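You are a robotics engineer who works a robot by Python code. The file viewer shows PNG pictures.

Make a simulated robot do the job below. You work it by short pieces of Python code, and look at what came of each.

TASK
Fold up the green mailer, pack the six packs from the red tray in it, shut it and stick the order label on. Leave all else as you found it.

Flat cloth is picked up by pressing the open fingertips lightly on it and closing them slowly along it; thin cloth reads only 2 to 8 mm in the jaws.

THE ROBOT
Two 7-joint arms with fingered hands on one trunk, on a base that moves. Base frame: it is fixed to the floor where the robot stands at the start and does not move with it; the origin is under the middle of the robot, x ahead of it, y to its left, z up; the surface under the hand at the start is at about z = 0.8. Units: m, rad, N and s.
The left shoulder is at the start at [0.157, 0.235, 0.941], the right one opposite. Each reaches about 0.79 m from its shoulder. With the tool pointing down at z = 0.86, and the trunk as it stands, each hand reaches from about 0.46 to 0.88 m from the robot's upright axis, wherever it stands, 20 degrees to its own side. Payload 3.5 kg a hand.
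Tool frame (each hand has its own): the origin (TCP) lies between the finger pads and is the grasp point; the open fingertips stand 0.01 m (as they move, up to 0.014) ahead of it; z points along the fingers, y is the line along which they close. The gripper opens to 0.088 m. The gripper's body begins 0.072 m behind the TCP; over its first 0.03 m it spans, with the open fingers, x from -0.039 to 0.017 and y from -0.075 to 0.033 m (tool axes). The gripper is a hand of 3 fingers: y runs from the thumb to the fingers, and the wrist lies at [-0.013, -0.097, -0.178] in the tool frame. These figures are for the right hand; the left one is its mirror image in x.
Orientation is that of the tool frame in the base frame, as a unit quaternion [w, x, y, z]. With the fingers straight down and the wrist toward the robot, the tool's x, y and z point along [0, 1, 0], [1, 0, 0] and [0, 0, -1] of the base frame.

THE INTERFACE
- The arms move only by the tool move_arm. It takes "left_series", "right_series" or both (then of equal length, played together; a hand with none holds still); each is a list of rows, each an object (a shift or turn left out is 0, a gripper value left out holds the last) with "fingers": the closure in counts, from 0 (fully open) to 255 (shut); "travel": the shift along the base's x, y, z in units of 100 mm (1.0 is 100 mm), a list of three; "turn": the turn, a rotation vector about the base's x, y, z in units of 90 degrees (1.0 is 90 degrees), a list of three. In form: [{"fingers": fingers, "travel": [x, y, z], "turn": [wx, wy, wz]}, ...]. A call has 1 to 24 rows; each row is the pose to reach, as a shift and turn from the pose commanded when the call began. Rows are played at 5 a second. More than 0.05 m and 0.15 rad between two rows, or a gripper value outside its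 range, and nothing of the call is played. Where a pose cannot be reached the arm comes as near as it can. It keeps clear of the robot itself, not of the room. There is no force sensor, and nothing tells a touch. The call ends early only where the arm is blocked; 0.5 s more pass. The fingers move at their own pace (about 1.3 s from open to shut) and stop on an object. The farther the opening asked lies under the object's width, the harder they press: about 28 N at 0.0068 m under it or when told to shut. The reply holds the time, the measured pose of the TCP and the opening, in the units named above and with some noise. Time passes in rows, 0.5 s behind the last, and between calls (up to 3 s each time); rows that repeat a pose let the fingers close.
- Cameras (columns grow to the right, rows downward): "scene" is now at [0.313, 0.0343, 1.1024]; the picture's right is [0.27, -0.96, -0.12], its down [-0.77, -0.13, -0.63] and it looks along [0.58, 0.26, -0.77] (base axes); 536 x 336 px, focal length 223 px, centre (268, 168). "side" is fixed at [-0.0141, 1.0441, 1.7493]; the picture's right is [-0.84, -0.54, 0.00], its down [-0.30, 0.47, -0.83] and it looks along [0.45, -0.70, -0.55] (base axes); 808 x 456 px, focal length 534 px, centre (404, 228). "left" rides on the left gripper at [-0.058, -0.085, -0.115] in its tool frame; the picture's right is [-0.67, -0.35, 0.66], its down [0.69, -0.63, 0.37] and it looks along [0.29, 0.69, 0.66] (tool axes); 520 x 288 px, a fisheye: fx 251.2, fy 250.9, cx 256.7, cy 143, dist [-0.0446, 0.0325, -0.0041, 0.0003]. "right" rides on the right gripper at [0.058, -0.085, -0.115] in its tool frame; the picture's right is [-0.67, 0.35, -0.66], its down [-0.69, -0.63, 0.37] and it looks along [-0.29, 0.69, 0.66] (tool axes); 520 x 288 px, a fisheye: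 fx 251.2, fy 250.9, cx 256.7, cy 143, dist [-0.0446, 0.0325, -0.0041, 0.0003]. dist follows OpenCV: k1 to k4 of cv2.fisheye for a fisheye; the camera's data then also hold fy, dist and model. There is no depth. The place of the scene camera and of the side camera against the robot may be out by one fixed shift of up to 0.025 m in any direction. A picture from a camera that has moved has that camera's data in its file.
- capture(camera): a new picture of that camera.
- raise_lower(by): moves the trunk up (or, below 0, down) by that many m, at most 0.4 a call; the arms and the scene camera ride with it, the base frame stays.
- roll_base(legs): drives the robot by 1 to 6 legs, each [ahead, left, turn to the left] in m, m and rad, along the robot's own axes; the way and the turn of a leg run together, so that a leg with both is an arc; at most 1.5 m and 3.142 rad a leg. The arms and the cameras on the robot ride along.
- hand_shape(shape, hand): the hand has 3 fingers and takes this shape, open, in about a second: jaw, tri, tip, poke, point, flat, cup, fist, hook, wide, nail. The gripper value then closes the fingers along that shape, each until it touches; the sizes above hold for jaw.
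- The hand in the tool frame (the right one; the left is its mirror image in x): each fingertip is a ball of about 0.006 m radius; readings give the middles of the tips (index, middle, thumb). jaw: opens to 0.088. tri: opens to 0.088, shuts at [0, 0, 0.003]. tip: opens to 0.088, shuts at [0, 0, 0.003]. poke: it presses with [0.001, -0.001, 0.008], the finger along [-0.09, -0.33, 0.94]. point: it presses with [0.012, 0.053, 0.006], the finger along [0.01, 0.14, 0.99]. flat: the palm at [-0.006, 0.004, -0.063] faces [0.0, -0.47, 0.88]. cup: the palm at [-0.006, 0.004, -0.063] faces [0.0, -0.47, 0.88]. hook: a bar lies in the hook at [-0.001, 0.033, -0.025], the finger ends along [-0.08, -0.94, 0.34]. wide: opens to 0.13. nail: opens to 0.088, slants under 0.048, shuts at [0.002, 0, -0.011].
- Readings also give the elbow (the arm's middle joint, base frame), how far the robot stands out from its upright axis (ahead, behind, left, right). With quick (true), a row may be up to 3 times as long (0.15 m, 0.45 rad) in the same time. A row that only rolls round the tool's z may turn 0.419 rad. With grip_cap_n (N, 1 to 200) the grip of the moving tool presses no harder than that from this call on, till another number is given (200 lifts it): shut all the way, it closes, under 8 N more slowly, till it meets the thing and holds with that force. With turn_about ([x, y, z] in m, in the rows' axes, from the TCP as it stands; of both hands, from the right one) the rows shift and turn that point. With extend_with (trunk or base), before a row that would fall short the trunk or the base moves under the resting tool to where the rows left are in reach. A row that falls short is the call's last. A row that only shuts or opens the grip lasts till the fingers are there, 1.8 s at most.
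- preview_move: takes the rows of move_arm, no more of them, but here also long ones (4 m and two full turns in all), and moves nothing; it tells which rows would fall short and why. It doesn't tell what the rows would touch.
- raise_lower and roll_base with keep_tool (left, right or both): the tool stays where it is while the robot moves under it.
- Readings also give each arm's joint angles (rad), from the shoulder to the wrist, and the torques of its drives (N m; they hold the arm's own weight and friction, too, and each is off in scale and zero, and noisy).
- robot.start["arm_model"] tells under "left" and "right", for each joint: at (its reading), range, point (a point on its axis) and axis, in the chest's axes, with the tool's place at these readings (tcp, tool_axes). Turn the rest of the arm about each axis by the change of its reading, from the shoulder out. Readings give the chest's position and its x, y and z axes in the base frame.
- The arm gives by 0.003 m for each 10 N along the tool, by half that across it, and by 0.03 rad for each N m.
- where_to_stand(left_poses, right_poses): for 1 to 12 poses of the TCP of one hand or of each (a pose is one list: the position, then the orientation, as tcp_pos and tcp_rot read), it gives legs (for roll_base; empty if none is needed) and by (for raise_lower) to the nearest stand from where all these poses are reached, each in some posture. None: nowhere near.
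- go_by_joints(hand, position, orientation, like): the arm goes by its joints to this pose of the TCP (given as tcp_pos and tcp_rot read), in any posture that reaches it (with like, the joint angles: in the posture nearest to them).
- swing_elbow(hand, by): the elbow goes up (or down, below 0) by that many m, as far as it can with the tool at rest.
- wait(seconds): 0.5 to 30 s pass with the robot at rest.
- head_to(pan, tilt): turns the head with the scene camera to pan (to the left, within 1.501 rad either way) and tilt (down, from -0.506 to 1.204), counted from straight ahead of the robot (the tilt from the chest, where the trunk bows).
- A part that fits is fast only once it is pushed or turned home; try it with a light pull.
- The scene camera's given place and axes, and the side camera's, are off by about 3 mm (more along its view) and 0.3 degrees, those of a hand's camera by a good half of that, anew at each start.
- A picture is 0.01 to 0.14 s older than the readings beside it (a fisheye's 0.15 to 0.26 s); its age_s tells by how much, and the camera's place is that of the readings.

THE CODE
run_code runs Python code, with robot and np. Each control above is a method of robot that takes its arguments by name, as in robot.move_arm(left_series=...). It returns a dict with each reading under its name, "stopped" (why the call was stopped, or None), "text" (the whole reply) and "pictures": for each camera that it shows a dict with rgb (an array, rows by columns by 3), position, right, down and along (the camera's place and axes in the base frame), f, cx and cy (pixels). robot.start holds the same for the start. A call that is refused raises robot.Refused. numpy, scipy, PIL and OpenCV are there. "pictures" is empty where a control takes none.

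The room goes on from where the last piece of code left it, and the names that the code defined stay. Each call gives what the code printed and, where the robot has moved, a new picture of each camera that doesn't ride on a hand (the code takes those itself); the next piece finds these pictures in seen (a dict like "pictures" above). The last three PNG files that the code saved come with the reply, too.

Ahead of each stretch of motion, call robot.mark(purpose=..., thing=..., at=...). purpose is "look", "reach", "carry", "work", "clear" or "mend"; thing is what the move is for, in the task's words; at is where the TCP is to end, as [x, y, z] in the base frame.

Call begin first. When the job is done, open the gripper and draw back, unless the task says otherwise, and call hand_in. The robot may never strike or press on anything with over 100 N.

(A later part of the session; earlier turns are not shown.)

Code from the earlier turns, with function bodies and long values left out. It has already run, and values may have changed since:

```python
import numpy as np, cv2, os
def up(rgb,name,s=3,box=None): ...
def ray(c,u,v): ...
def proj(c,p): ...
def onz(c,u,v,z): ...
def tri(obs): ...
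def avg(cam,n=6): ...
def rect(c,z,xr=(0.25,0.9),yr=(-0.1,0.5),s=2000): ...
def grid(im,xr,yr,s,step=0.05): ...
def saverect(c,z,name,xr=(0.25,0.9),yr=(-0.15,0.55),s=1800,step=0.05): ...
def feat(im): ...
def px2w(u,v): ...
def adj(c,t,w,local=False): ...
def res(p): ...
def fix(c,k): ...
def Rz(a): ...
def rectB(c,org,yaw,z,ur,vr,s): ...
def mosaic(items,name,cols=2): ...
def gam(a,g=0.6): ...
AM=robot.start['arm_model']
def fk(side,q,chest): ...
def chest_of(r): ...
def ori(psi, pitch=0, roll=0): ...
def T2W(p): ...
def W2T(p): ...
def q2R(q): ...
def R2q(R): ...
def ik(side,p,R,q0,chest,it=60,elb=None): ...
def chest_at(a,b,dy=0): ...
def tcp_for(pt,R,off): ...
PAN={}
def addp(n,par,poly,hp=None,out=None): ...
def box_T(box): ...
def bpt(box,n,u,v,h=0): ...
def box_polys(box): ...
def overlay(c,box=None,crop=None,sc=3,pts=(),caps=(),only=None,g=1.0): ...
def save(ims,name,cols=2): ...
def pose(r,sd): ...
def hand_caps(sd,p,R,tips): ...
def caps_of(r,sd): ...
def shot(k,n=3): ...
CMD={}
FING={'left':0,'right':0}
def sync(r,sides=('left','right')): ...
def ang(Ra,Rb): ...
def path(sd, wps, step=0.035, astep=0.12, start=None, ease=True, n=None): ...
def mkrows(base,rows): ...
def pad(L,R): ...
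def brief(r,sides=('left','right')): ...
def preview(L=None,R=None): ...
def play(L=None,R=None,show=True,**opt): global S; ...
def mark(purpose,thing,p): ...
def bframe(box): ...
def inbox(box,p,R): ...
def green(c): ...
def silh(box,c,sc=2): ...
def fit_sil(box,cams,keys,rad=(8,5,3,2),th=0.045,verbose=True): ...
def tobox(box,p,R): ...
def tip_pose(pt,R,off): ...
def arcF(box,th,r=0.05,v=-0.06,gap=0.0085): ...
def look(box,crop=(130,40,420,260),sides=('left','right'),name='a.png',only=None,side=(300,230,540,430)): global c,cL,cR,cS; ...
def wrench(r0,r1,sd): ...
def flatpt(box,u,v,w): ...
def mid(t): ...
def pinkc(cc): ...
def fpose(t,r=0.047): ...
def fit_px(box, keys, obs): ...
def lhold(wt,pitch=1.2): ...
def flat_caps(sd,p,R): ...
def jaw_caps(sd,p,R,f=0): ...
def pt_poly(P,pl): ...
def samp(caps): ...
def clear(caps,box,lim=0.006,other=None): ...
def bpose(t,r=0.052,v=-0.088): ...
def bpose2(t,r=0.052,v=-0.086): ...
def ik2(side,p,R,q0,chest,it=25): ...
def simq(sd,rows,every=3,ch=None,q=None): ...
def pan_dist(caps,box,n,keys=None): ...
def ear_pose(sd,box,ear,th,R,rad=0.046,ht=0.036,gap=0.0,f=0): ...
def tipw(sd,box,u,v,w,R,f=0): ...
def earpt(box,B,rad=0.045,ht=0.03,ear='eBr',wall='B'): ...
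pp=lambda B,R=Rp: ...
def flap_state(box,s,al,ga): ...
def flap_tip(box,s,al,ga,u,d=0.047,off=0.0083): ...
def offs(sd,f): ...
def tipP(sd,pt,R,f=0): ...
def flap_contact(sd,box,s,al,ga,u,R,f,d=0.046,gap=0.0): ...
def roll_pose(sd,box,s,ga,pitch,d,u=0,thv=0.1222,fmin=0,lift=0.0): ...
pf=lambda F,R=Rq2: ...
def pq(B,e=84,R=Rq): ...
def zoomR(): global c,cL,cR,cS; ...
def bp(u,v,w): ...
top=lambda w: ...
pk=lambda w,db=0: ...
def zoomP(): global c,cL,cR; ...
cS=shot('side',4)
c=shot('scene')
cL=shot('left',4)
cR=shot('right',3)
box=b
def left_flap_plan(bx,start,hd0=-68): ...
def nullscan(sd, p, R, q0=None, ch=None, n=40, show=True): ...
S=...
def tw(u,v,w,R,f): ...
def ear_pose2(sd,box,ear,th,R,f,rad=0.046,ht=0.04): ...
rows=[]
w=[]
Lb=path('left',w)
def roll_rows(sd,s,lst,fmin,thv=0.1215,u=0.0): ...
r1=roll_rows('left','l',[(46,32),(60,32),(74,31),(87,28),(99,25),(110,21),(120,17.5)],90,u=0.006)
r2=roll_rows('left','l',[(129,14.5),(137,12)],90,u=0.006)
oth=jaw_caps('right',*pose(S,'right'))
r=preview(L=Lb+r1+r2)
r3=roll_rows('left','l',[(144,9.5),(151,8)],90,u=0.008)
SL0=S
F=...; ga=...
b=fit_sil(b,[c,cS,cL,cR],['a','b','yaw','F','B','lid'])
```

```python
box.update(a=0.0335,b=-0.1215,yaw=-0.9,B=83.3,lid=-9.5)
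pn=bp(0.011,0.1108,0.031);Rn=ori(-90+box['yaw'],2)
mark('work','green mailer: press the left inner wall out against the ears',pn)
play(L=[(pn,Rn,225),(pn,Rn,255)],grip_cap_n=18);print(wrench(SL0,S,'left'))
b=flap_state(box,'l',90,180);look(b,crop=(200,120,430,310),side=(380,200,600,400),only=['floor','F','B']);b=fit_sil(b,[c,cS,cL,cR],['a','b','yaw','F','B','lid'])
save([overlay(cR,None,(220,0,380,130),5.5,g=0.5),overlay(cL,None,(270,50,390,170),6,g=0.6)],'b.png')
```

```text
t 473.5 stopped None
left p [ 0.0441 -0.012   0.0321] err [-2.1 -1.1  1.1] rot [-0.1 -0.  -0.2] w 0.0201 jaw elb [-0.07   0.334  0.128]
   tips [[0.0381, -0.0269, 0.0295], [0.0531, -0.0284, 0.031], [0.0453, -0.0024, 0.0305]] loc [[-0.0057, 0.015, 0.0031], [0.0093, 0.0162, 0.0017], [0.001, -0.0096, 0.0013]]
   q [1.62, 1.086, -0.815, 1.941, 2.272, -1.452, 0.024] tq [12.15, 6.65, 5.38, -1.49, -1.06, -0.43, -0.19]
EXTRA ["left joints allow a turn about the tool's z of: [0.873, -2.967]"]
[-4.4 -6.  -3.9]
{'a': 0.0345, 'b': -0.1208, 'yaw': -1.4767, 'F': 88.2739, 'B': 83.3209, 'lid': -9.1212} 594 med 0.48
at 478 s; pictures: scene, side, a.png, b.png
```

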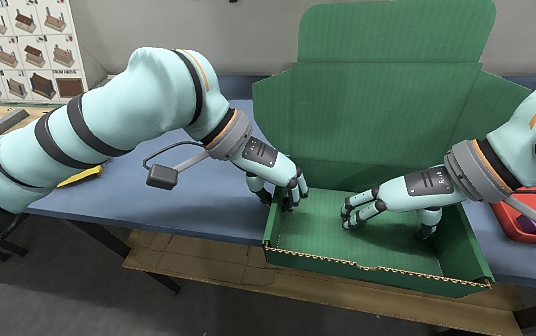

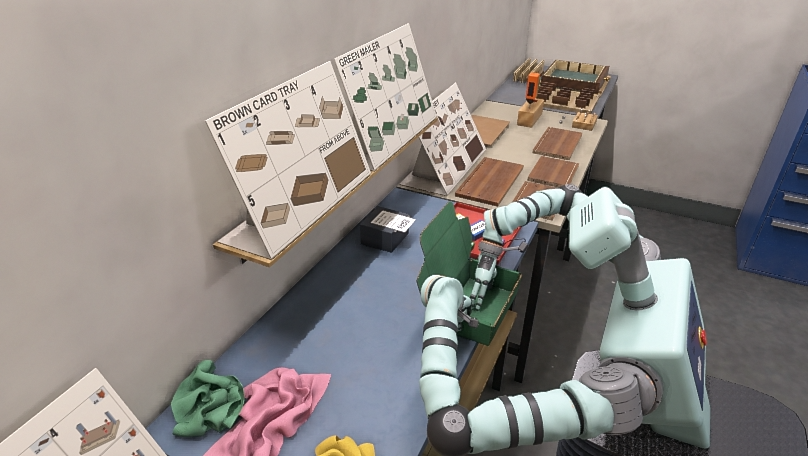

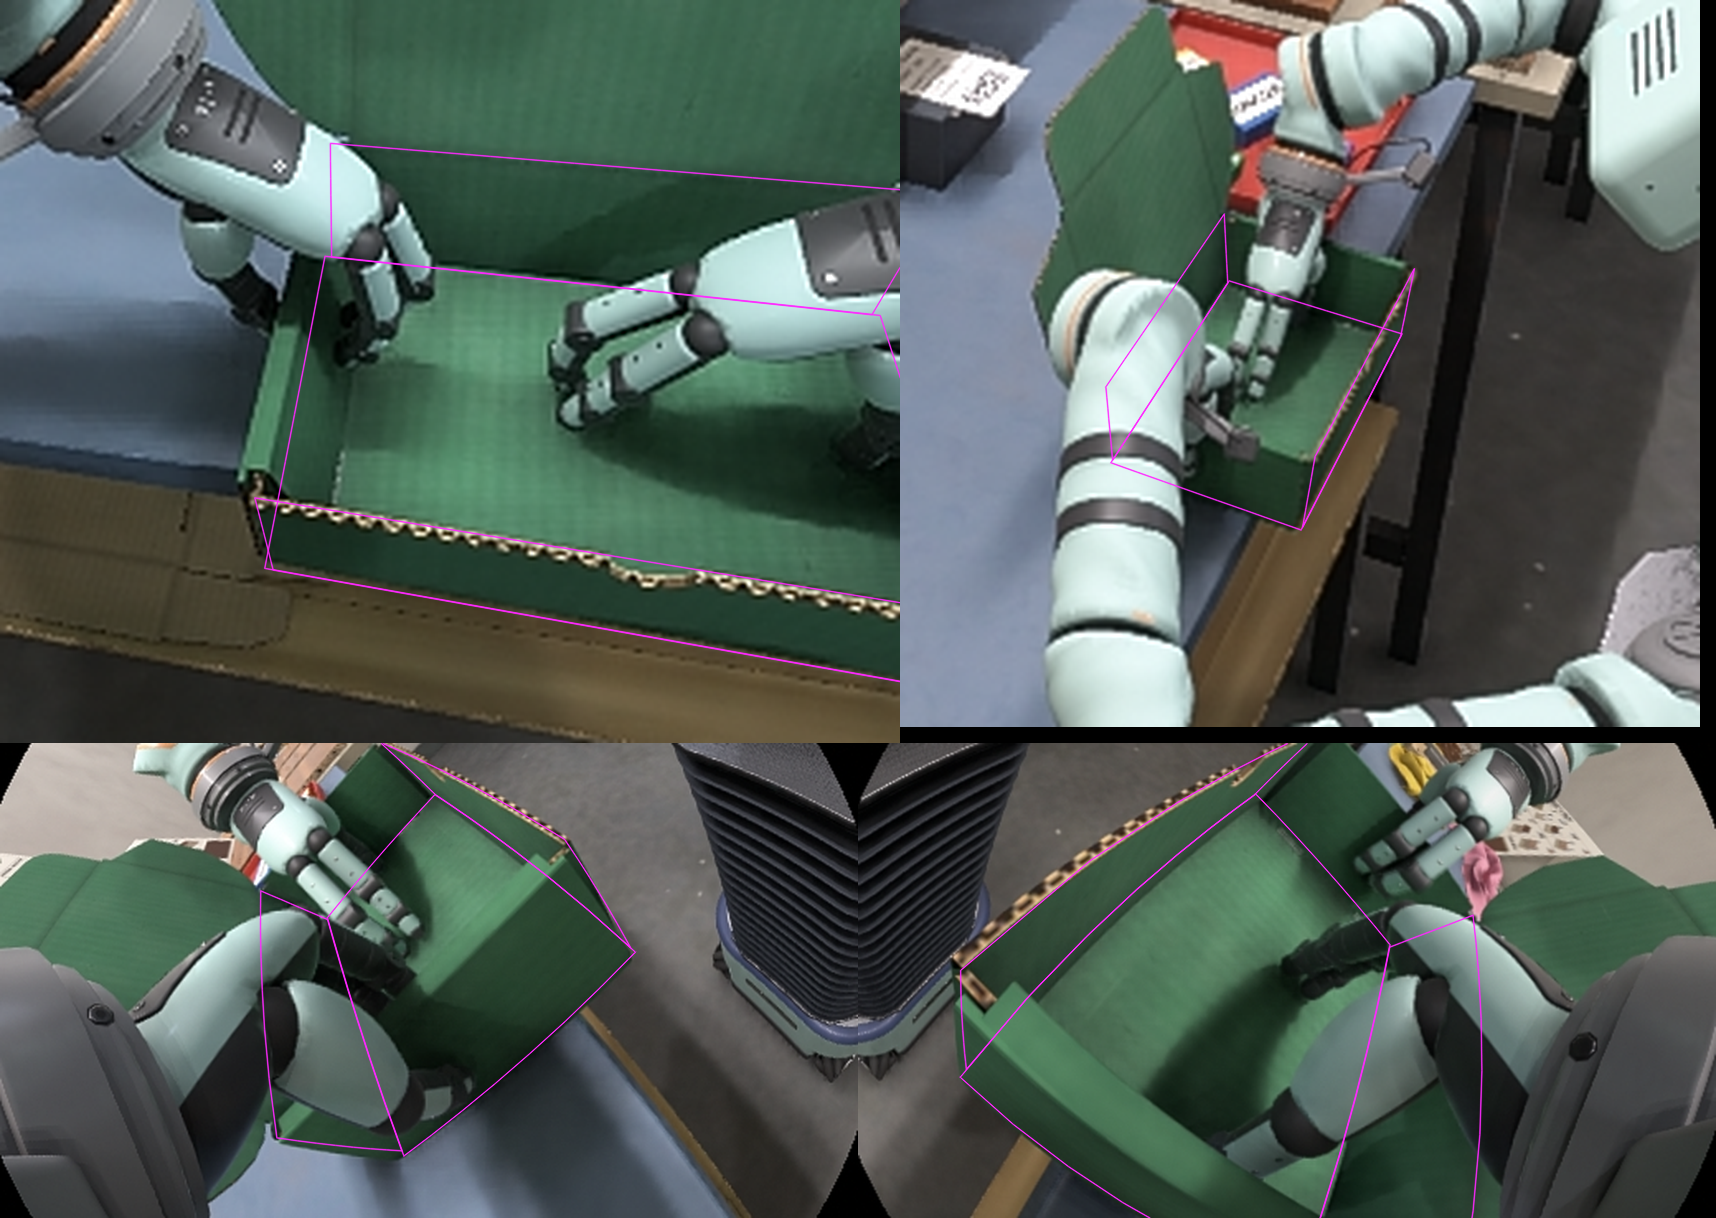

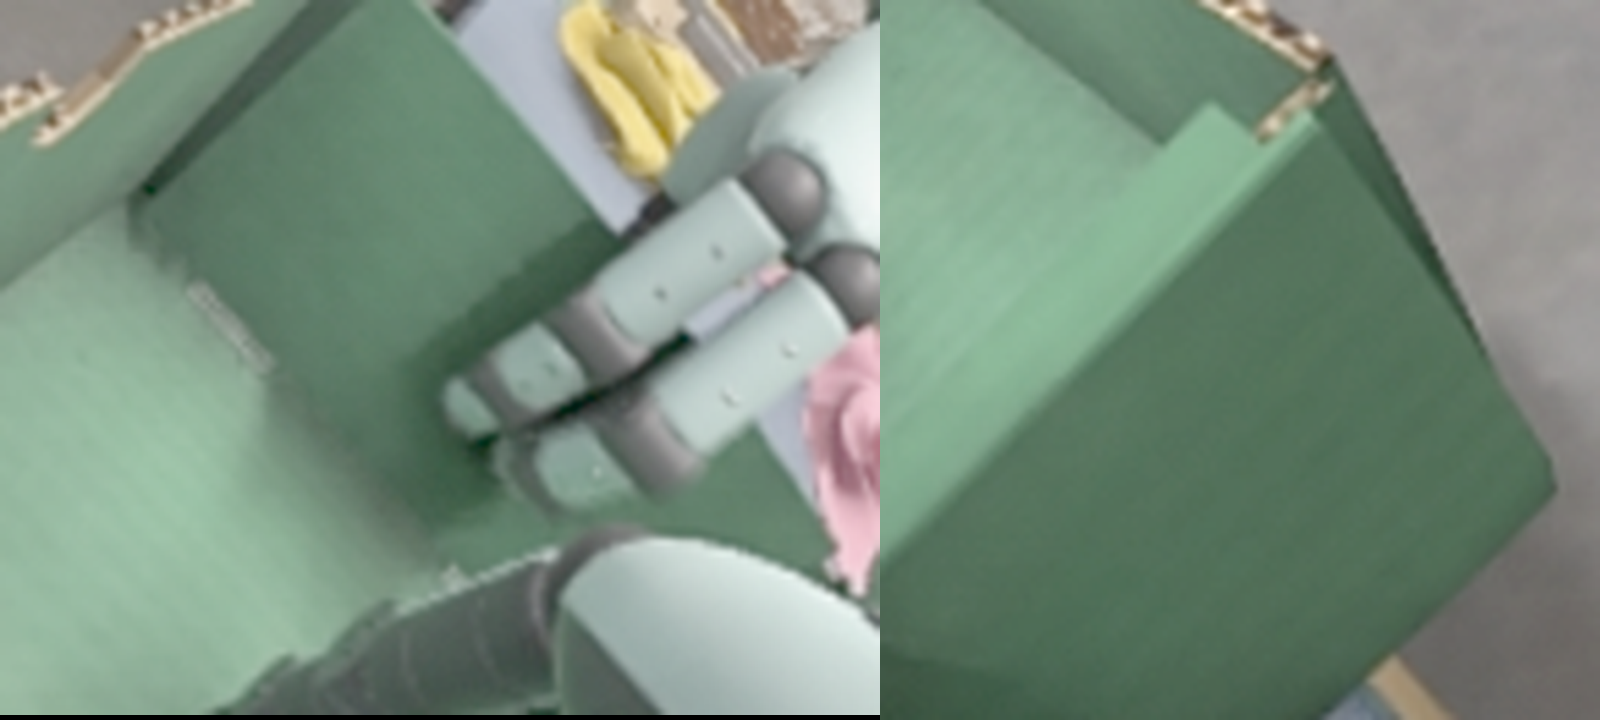

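```python
pl,Rl_=CMD['left'];pn=pl+[-0.001,0.0005,0.001]
play(L=[(pn,Rl_,255)]*3,grip_cap_n=32);print(wrench(SL0,S,'left'))
look(b,crop=(200,120,430,310),side=(380,200,600,400),only=['floor','F','B']);b=fit_sil(b,[c,cS,cL,cR],['a','b','yaw','F','B','lid'])
save([overlay(cR,None,(220,0,380,130),5.5,g=0.5),overlay(cL,None,(270,50,390,170),6,g=0.6)],'b.png')
```

```text
t 481.1 stopped None
left p [ 0.0461 -0.012   0.0322] err [ 0.9 -1.6  0.2] rot [ 0.  -0.2 -0.1] w 0.0082 jaw elb [-0.072  0.338  0.127]
   tips [[0.0399, -0.0201, 0.0304], [0.0541, -0.0223, 0.0318], [0.0466, -0.0056, 0.0296]] loc [[-0.0061, 0.0082, 0.0021], [0.0081, 0.0102, 0.0008], [0.0004, -0.0065, 0.0024]]
   q [1.62, 1.091, -0.813, 1.943, 2.274, -1.454, 0.023] tq [11.88, 5.25, 5.67, -0.42, 0.02, 0.09, -0.04]
EXTRA ["left joints allow a turn about the tool's z of: [0.873, -2.967]"]
[-0.9 -3.9 -4.2]
{'a': 0.0345, 'b': -0.1222, 'yaw': -1.2903, 'F': 88.1567, 'B': 83.2062, 'lid': -9.3327} 597 med 0.54
at 485 s; pictures: scene, side, a.png, b.png
```

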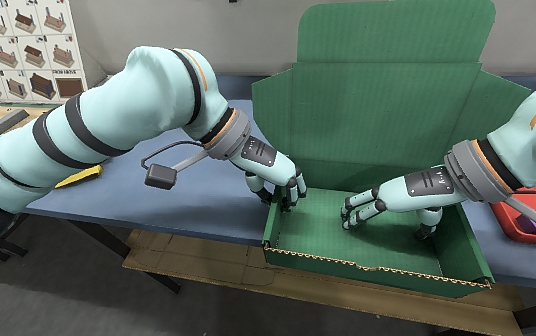

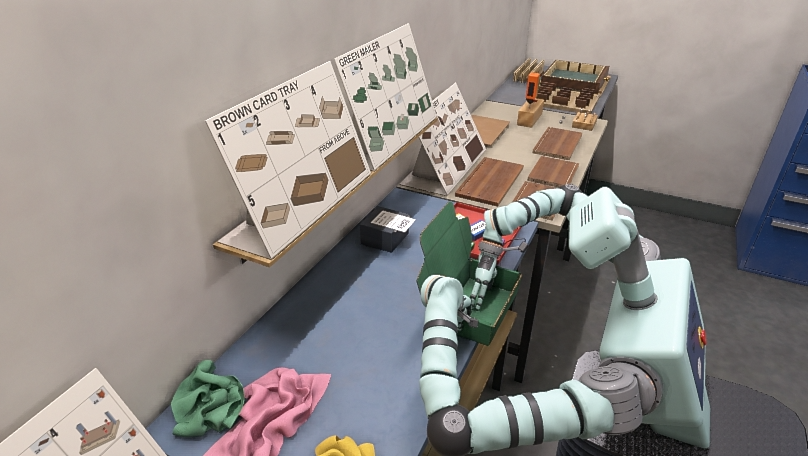

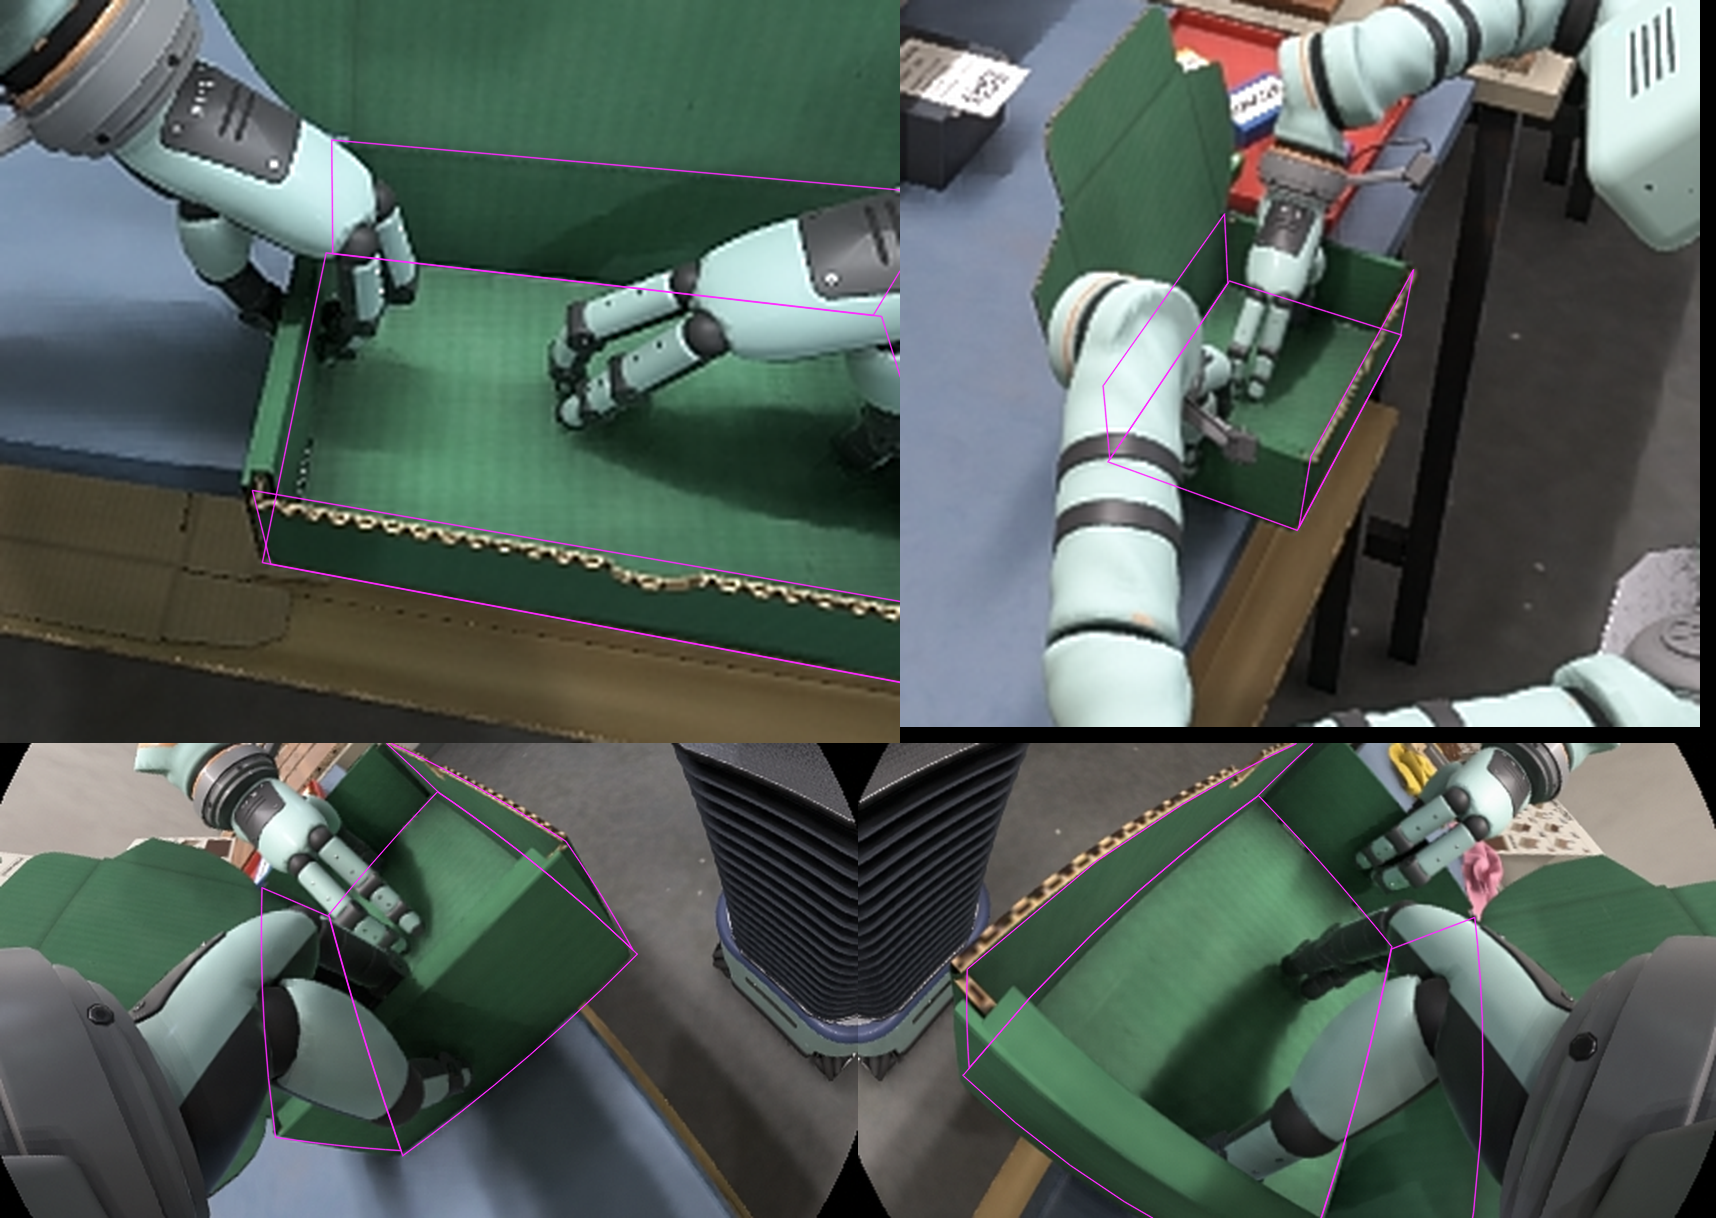

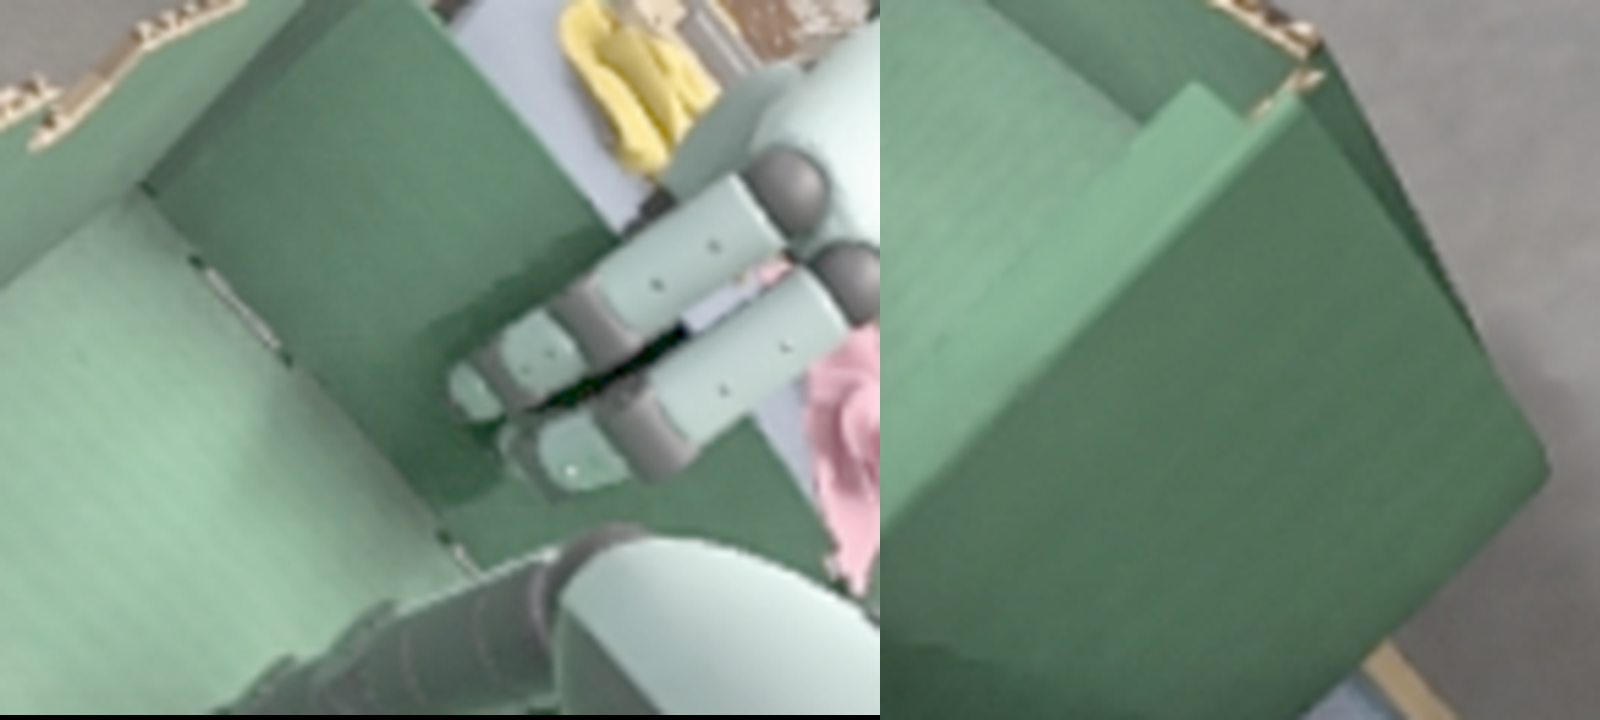

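```python
print(box); print(b)
print(brief(S))
print(CMD, FING)
import inspect
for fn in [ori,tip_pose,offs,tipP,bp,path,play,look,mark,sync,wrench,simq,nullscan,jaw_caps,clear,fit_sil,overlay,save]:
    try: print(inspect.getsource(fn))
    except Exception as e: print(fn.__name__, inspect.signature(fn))
```

```text
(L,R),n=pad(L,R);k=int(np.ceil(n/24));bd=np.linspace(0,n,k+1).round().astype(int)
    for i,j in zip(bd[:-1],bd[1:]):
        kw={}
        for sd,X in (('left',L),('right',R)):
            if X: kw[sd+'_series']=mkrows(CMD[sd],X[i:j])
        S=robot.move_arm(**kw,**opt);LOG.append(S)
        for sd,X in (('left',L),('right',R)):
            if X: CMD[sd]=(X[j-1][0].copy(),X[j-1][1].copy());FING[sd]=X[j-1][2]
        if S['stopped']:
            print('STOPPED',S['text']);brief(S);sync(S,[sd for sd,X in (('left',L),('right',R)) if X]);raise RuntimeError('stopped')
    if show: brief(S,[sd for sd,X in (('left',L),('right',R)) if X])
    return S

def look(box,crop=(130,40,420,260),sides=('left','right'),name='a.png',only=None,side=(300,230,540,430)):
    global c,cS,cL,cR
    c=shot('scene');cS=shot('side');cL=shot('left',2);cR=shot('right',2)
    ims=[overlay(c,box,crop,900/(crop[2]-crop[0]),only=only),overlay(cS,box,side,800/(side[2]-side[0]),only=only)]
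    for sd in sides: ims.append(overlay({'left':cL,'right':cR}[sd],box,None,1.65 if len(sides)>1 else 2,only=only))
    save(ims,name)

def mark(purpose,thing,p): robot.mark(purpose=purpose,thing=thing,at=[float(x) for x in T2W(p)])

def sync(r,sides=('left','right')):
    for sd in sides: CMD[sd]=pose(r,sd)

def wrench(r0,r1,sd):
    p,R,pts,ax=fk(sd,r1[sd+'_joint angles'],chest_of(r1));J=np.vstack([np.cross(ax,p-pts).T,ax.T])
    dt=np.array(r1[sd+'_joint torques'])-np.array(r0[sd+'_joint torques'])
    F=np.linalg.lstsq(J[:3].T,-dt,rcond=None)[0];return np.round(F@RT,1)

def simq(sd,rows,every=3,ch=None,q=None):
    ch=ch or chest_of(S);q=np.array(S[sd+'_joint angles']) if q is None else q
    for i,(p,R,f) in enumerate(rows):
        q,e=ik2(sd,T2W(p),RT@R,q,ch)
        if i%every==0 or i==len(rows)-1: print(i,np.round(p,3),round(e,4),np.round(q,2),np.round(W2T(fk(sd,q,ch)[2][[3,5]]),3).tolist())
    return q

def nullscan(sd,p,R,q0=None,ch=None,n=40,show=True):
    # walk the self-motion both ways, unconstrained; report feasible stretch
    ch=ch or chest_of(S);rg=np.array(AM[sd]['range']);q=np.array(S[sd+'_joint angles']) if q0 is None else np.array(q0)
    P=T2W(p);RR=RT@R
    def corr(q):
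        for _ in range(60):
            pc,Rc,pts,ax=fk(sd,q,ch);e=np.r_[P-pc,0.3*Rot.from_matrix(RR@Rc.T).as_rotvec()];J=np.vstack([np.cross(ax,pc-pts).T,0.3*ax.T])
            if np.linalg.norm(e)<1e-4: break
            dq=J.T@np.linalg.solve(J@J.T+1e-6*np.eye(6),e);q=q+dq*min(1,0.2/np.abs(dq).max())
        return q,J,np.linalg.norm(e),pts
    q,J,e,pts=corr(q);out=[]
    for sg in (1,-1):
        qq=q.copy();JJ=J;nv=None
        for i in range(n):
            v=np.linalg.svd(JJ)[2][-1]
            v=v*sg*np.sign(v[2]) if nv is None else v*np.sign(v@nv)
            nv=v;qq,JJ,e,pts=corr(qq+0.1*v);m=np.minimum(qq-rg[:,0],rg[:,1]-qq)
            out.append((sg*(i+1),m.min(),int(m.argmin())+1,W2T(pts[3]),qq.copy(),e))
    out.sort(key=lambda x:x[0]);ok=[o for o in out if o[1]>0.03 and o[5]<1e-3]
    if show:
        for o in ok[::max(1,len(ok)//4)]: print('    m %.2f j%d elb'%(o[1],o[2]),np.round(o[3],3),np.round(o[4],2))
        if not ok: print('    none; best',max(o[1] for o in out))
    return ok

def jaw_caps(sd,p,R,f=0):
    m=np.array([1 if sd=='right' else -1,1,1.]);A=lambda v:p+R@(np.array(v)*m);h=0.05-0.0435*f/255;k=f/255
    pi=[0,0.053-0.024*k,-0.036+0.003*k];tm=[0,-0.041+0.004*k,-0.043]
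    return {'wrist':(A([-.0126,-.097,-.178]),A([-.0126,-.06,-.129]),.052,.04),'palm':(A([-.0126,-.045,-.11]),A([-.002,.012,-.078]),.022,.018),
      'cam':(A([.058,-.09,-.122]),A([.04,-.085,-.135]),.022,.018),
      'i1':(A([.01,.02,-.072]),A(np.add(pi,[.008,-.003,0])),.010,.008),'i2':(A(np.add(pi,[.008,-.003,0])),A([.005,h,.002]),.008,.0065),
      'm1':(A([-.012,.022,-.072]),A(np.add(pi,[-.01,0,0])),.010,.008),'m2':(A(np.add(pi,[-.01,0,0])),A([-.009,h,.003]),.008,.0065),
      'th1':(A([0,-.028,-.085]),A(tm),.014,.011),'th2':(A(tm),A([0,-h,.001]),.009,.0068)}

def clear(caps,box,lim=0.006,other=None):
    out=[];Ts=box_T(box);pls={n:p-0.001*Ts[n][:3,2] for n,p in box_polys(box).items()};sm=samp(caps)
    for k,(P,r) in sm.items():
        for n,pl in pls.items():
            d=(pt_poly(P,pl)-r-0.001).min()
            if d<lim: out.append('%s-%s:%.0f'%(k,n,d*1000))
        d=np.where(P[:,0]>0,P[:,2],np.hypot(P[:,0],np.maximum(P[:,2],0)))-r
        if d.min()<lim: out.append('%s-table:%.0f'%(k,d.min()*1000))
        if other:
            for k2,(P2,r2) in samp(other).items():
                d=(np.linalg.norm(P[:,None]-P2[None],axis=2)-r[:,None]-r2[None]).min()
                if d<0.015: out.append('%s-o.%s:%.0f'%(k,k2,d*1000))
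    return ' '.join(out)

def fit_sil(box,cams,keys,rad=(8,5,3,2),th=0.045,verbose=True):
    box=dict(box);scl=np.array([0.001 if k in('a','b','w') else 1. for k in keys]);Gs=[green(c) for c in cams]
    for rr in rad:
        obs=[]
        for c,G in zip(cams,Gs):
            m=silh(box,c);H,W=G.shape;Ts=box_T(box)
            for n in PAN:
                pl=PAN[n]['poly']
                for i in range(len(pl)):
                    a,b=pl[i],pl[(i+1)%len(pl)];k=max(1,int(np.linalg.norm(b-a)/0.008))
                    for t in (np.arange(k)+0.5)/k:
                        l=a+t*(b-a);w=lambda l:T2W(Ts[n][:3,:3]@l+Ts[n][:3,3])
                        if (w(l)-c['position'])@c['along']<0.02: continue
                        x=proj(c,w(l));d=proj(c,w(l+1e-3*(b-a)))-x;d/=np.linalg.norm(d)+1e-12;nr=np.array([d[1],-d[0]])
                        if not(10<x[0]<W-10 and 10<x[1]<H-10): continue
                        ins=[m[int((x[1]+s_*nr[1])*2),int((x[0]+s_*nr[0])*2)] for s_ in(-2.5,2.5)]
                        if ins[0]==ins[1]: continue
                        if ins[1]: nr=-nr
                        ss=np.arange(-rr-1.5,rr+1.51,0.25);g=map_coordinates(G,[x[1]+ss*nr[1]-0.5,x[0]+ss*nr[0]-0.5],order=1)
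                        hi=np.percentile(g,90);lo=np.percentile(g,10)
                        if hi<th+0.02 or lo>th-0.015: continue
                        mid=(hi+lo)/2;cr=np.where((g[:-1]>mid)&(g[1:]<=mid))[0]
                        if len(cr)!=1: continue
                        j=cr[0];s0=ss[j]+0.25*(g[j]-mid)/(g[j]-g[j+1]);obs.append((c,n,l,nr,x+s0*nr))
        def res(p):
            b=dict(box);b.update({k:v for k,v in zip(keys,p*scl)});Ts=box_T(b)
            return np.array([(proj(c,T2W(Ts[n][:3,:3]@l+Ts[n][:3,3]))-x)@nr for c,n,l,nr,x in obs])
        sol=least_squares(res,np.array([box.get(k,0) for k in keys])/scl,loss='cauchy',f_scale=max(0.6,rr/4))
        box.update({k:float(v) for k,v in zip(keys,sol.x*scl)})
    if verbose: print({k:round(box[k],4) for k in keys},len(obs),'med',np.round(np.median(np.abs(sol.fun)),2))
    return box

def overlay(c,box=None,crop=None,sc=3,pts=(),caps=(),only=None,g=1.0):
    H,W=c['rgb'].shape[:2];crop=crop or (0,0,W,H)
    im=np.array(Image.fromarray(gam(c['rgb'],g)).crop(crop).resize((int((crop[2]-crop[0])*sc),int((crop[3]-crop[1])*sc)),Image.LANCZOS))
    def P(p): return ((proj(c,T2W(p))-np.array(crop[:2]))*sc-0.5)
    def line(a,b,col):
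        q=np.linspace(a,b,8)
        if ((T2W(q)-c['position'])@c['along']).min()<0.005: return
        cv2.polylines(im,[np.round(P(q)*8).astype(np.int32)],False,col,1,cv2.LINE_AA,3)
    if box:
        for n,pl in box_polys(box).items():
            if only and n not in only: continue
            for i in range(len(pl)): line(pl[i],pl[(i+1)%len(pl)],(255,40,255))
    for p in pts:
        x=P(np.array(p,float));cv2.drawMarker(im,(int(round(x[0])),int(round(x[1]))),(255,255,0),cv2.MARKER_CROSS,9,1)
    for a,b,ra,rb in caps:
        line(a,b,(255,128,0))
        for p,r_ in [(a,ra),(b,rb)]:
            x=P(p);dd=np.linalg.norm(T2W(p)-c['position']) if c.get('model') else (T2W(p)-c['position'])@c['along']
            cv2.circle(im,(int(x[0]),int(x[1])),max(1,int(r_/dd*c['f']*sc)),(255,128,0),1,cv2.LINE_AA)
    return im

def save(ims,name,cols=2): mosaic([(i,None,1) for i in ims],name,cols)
at 485 s; pictures: none, as the robot has not moved
```

```python
print(box); print(b)
brief(S)
print(CMD, FING)
box=dict(box); box.update({k:b[k] for k in ('a','b','yaw','F','B','lid')}); box.update(Sl=90,Tl=90,Il=90)
look(box,crop=(200,120,430,310),side=(380,200,600,400))
```

```text
{'a': 0.0335, 'b': -0.1215, 'yaw': -0.9, 'w': 0.0013707500860506315, 'F': 88, 'B': 83.3, 'lid': -9.5, 'tuck': -5.0520838603141796, 'eBl': 90, 'eBr': 92, 'eFr': 90, 'Sr': 90, 'Tr': 90, 'Ir': 90, 'eFl': 90, 'Sl': 27, 'Tl': 20, 'Il': 22}
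{'a': 0.03446163706044009, 'b': -0.12220270555542811, 'yaw': -1.2903466144542968, 'w': 0.0013707500860506315, 'F': 88.15665587009934, 'B': 83.20617205855702, 'lid': -9.332661147012772, 'tuck': -5.0520838603141796, 'eBl': 90, 'eBr': 92, 'eFr': 90, 'Sr': 90, 'Tr': 90, 'Ir': 90, 'eFl': 90, 'Sl': 90, 'Tl': 90.0, 'Il': 90.0}
t 481.1 stopped None
left p [ 0.0461 -0.012   0.0322] err [ 0.9 -1.6  0.2] rot [ 0.  -0.2 -0.1] w 0.0082 jaw elb [-0.072  0.338  0.127]
   tips [[0.0399, -0.0201, 0.0304], [0.0541, -0.0223, 0.0318], [0.0466, -0.0056, 0.0296]] loc [[-0.0061, 0.0082, 0.0021], [0.0081, 0.0102, 0.0008], [0.0004, -0.0065, 0.0024]]
   q [1.62, 1.091, -0.813, 1.943, 2.274, -1.454, 0.023] tq [11.88, 5.25, 5.67, -0.42, 0.02, 0.09, -0.04]
right p [ 0.0401 -0.1627  0.012 ] err [ 2.3  2.3 10. ] rot [ 1.3 -0.4 -0.7] w 0.0763 jaw elb [-0.089 -0.519  0.16 ]
   tips [[0.0374, -0.1122, 0.0113], [0.0518, -0.1132, 0.0101], [0.0369, -0.2081, 0.0094]] loc [[0.0051, 0.0503, 0.0019], [-0.0094, 0.0499, 0.0032], [0.001, -0.0456, 0.0015]]
   q [1.707, 1.236, -1.031, 2.028, 2.229, -1.218, -0.052] tq [3.07, 2.95, -3.2, 0.83, -0.5, -2.85, -0.23]
EXTRA ["left joints allow a turn about the tool's z of: [0.873, -2.967]"]
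{'left': (array([ 0.0452, -0.0104,  0.032 ]), array([[ 0.9999, -0.0157, -0.0005],
       [-0.0157, -0.9993, -0.0349],
       [ 0.    ,  0.0349, -0.9994]])), 'right': (array([ 0.0377, -0.1649,  0.002 ]), array([[-0.9994,  0.0349,  0.    ],
       [ 0.0349,  0.9994,  0.    ],
       [ 0.    ,  0.    , -1.    ]]))} {'left': 255, 'right': 0.0}
at 491 s; pictures: a.png
```

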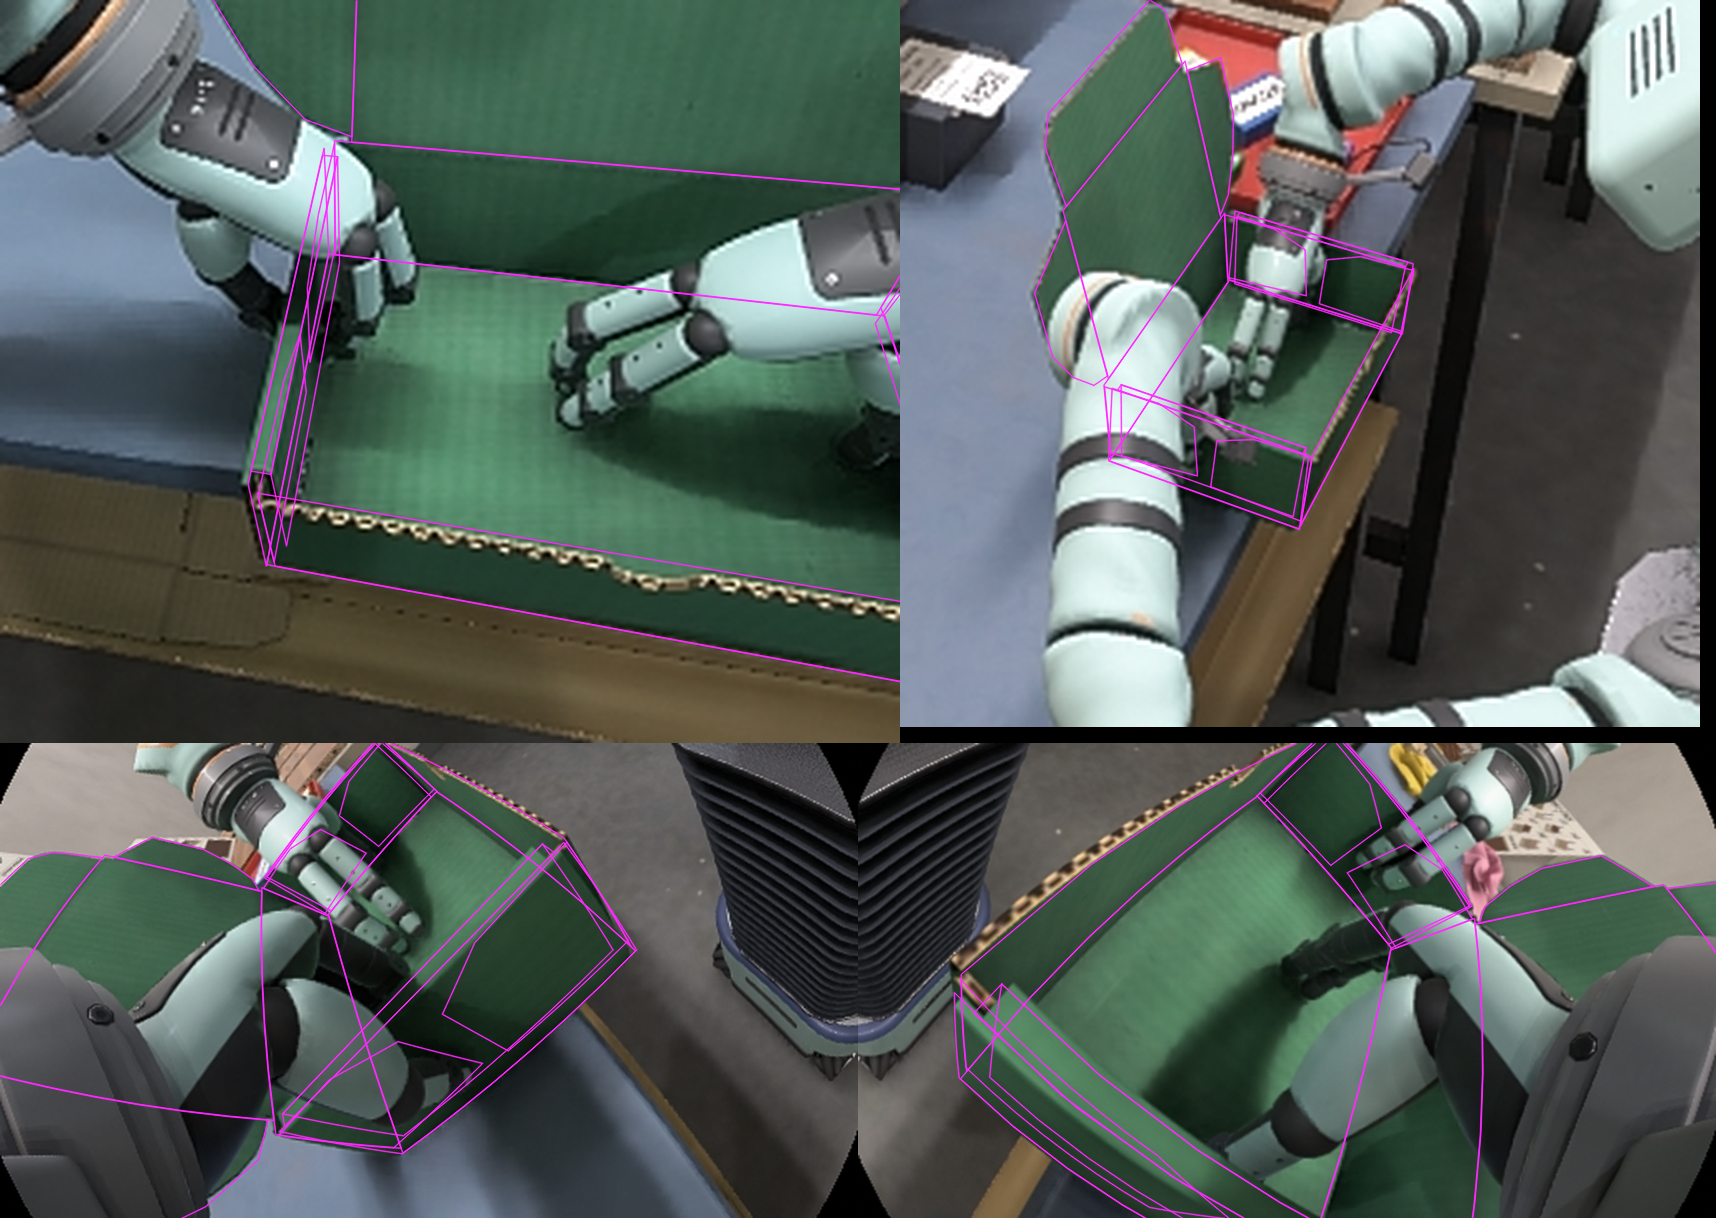

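```python
ims=[overlay(c,None,(245,150,325,280),7,g=0.6),overlay(cR,None,(220,0,420,140),5,g=0.55),overlay(cL,None,(230,40,400,200),5,g=0.6),overlay(cR,None,(30,110,260,288),4,g=0.7)]
save(ims,'a.png')
print(box_polys(box)['Il'], PAN['Il'])
```

```text
[[-0.0291 -0.0137  0.0684]
 [-0.0261 -0.0138  0.0044]
 [ 0.0999 -0.0166  0.0044]
 [ 0.1029 -0.0167  0.0684]] {'par': 'Tl', 'poly': array([[-0.066,  0.186,  0.   ],
       [-0.063,  0.25 ,  0.   ],
       [ 0.063,  0.25 ,  0.   ],
       [ 0.066,  0.186,  0.   ]]), 'hp': array([0.   , 0.186, 0.   ]), 'ax': array([1., 0., 0.])}
at 491 s; pictures: a.png
```

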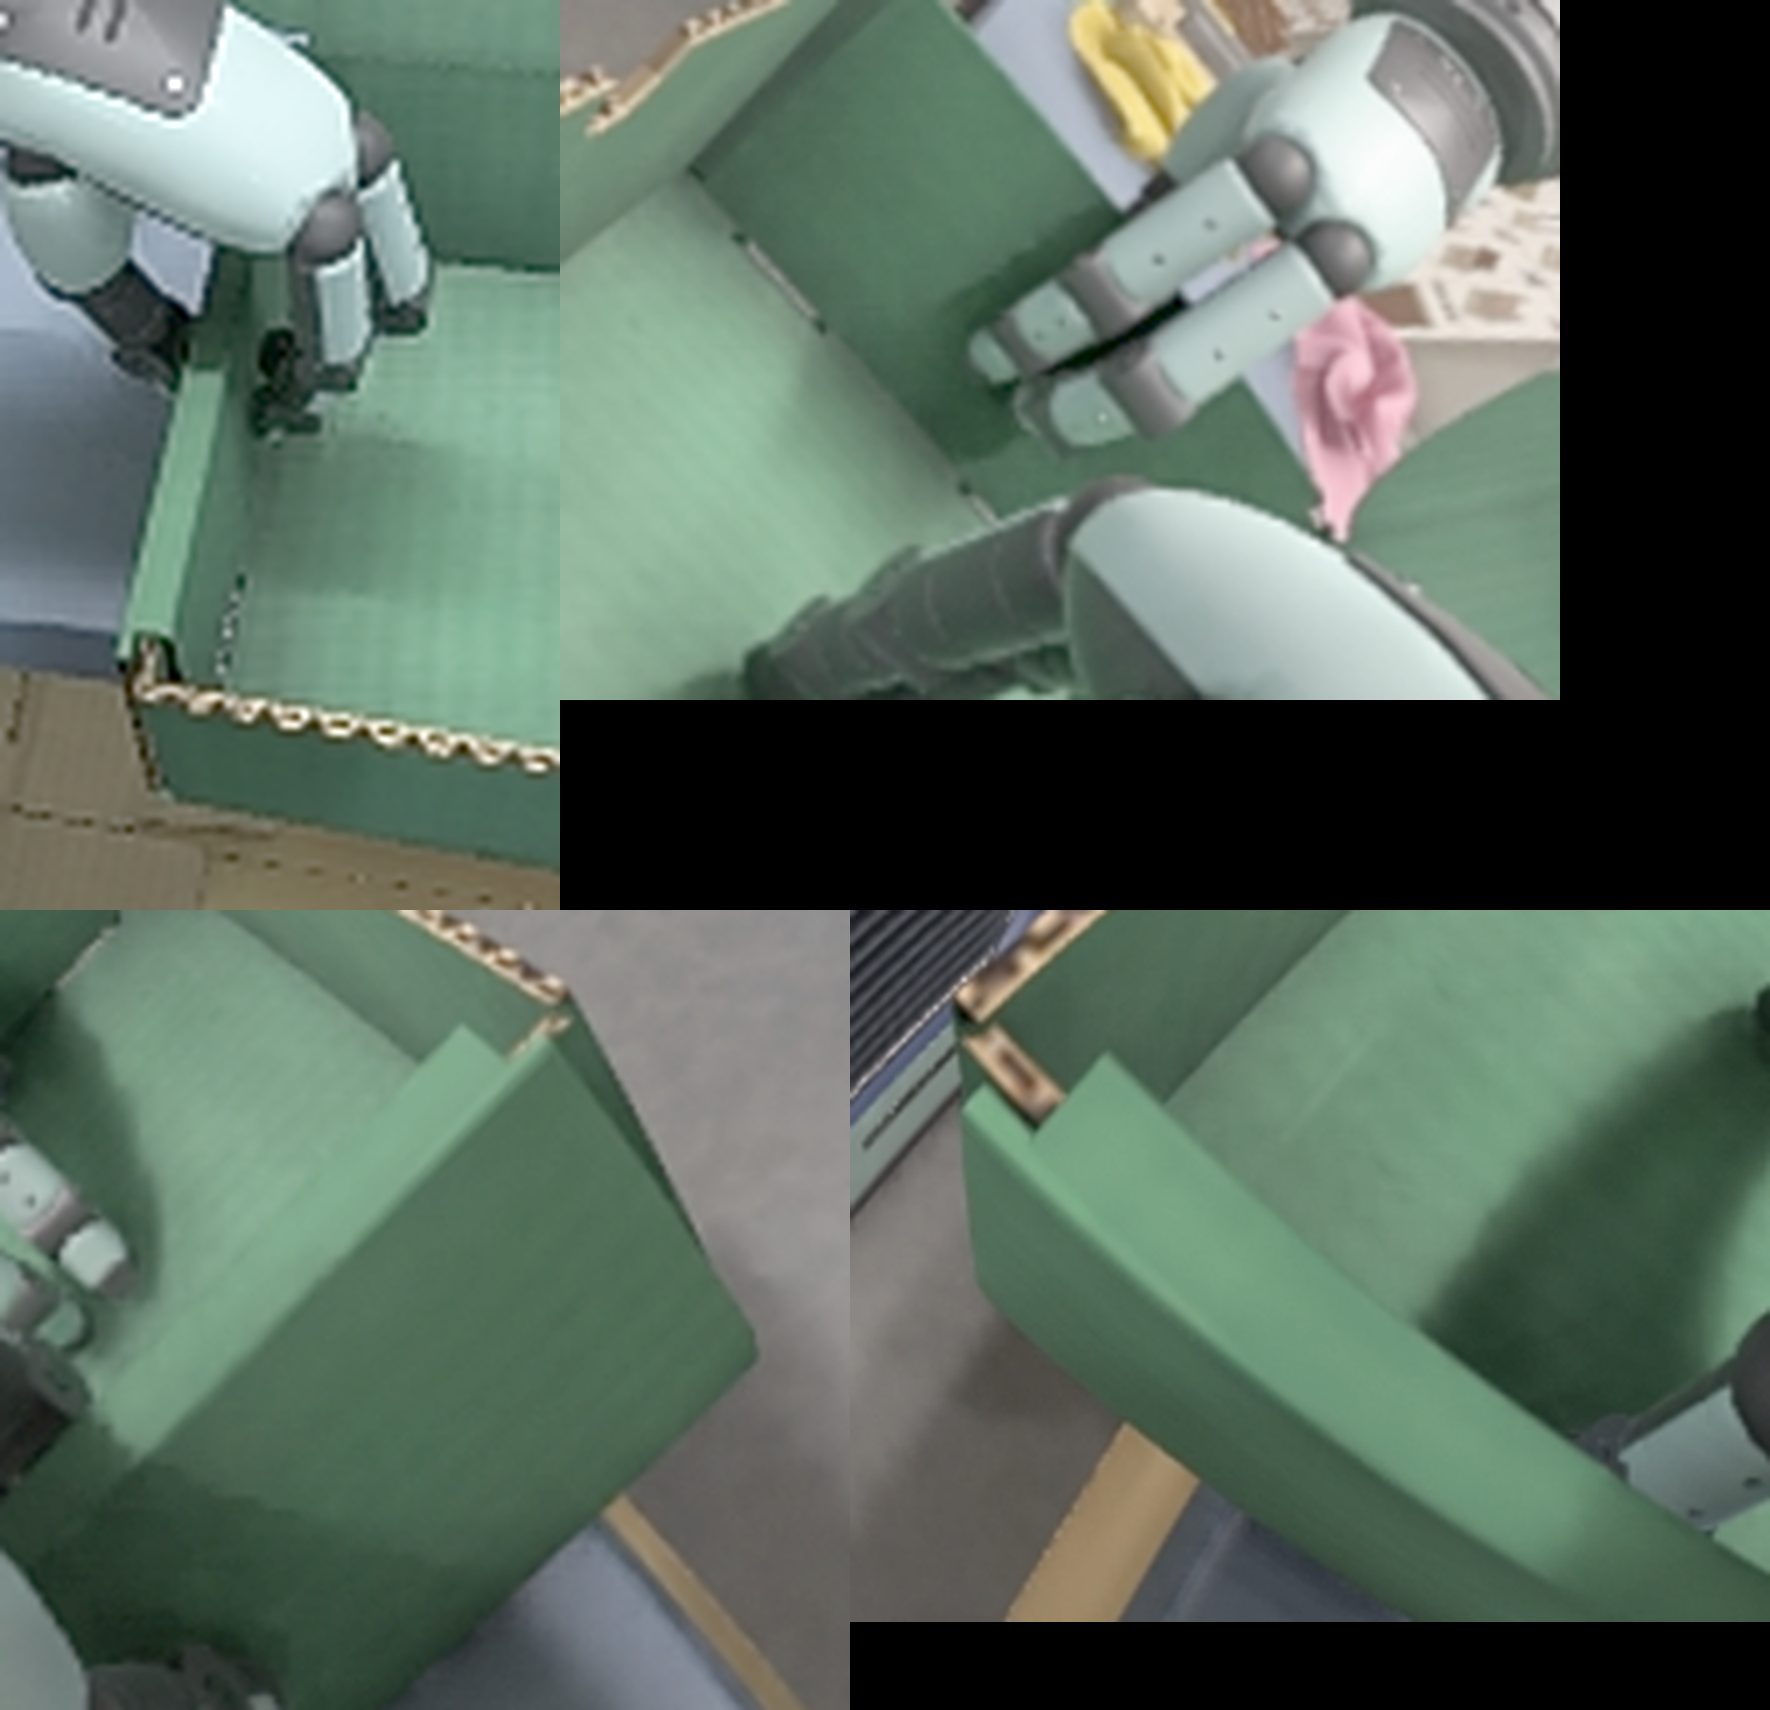

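```python
cL=shot('left',6);cR=shot('right',6)
def patch(c,p,half=28,sc=14,g=0.55):
    x=proj(c,T2W(p));cr=(int(x[0]-half),int(x[1]-half),int(x[0]+half),int(x[1]+half));return overlay(c,None,cr,sc,g=g)
ims=[patch(cL,bp(-0.035,-0.104,0.004)),patch(cR,bp(-0.035,0.104,0.004))]
save(ims,'a.png')
for n in ('lid','tuck','Dr','Dl','B','F'): print(n,np.round(PAN[n]['poly'][:,:2],4).tolist(),PAN[n]['hp'],PAN[n]['ax'])
for sd in ('left','right'): print(np.round(AM[sd]['range'],2).tolist())
```

```text
lid [[0.1345, -0.103], [0.27, -0.103], [0.27, 0.103], [0.1345, 0.103]] [0.1345 0.     0.    ] [ 0. -1.  0.]
tuck [[0.27, -0.098], [0.315, -0.098], [0.331, -0.082], [0.331, 0.082], [0.315, 0.098], [0.27, 0.098]] [0.27 0.   0.  ] [ 0. -1.  0.]
Dr [[0.137, -0.103], [0.143, -0.122], [0.165, -0.143], [0.193, -0.159], [0.243, -0.159], [0.262, -0.103]] [ 0.    -0.103  0.   ] [-1.  0.  0.]
Dl [[0.137, 0.103], [0.143, 0.122], [0.165, 0.143], [0.193, 0.159], [0.243, 0.159], [0.262, 0.103]] [0.    0.103 0.   ] [1. 0. 0.]
B [[0.0695, -0.11], [0.1345, -0.11], [0.1345, 0.11], [0.0695, 0.11]] [0.0695 0.     0.    ] [ 0. -1.  0.]
F [[-0.0695, -0.11], [-0.135, -0.11], [-0.135, 0.11], [-0.0695, 0.11]] [-0.0695  0.      0.    ] [ 0.  1. -0.]
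[[-1.15, 2.97], [-0.4, 2.57], [-2.57, 2.57], [0.03, 2.51], [-2.86, 2.86], [-2.86, 2.86], [-3.0, 3.0]]
[[-1.15, 2.97], [-0.4, 2.57], [-2.57, 2.57], [0.03, 2.51], [-2.86, 2.86], [-2.86, 2.86], [-3.0, 3.0]]
at 497 s; pictures: a.png
```

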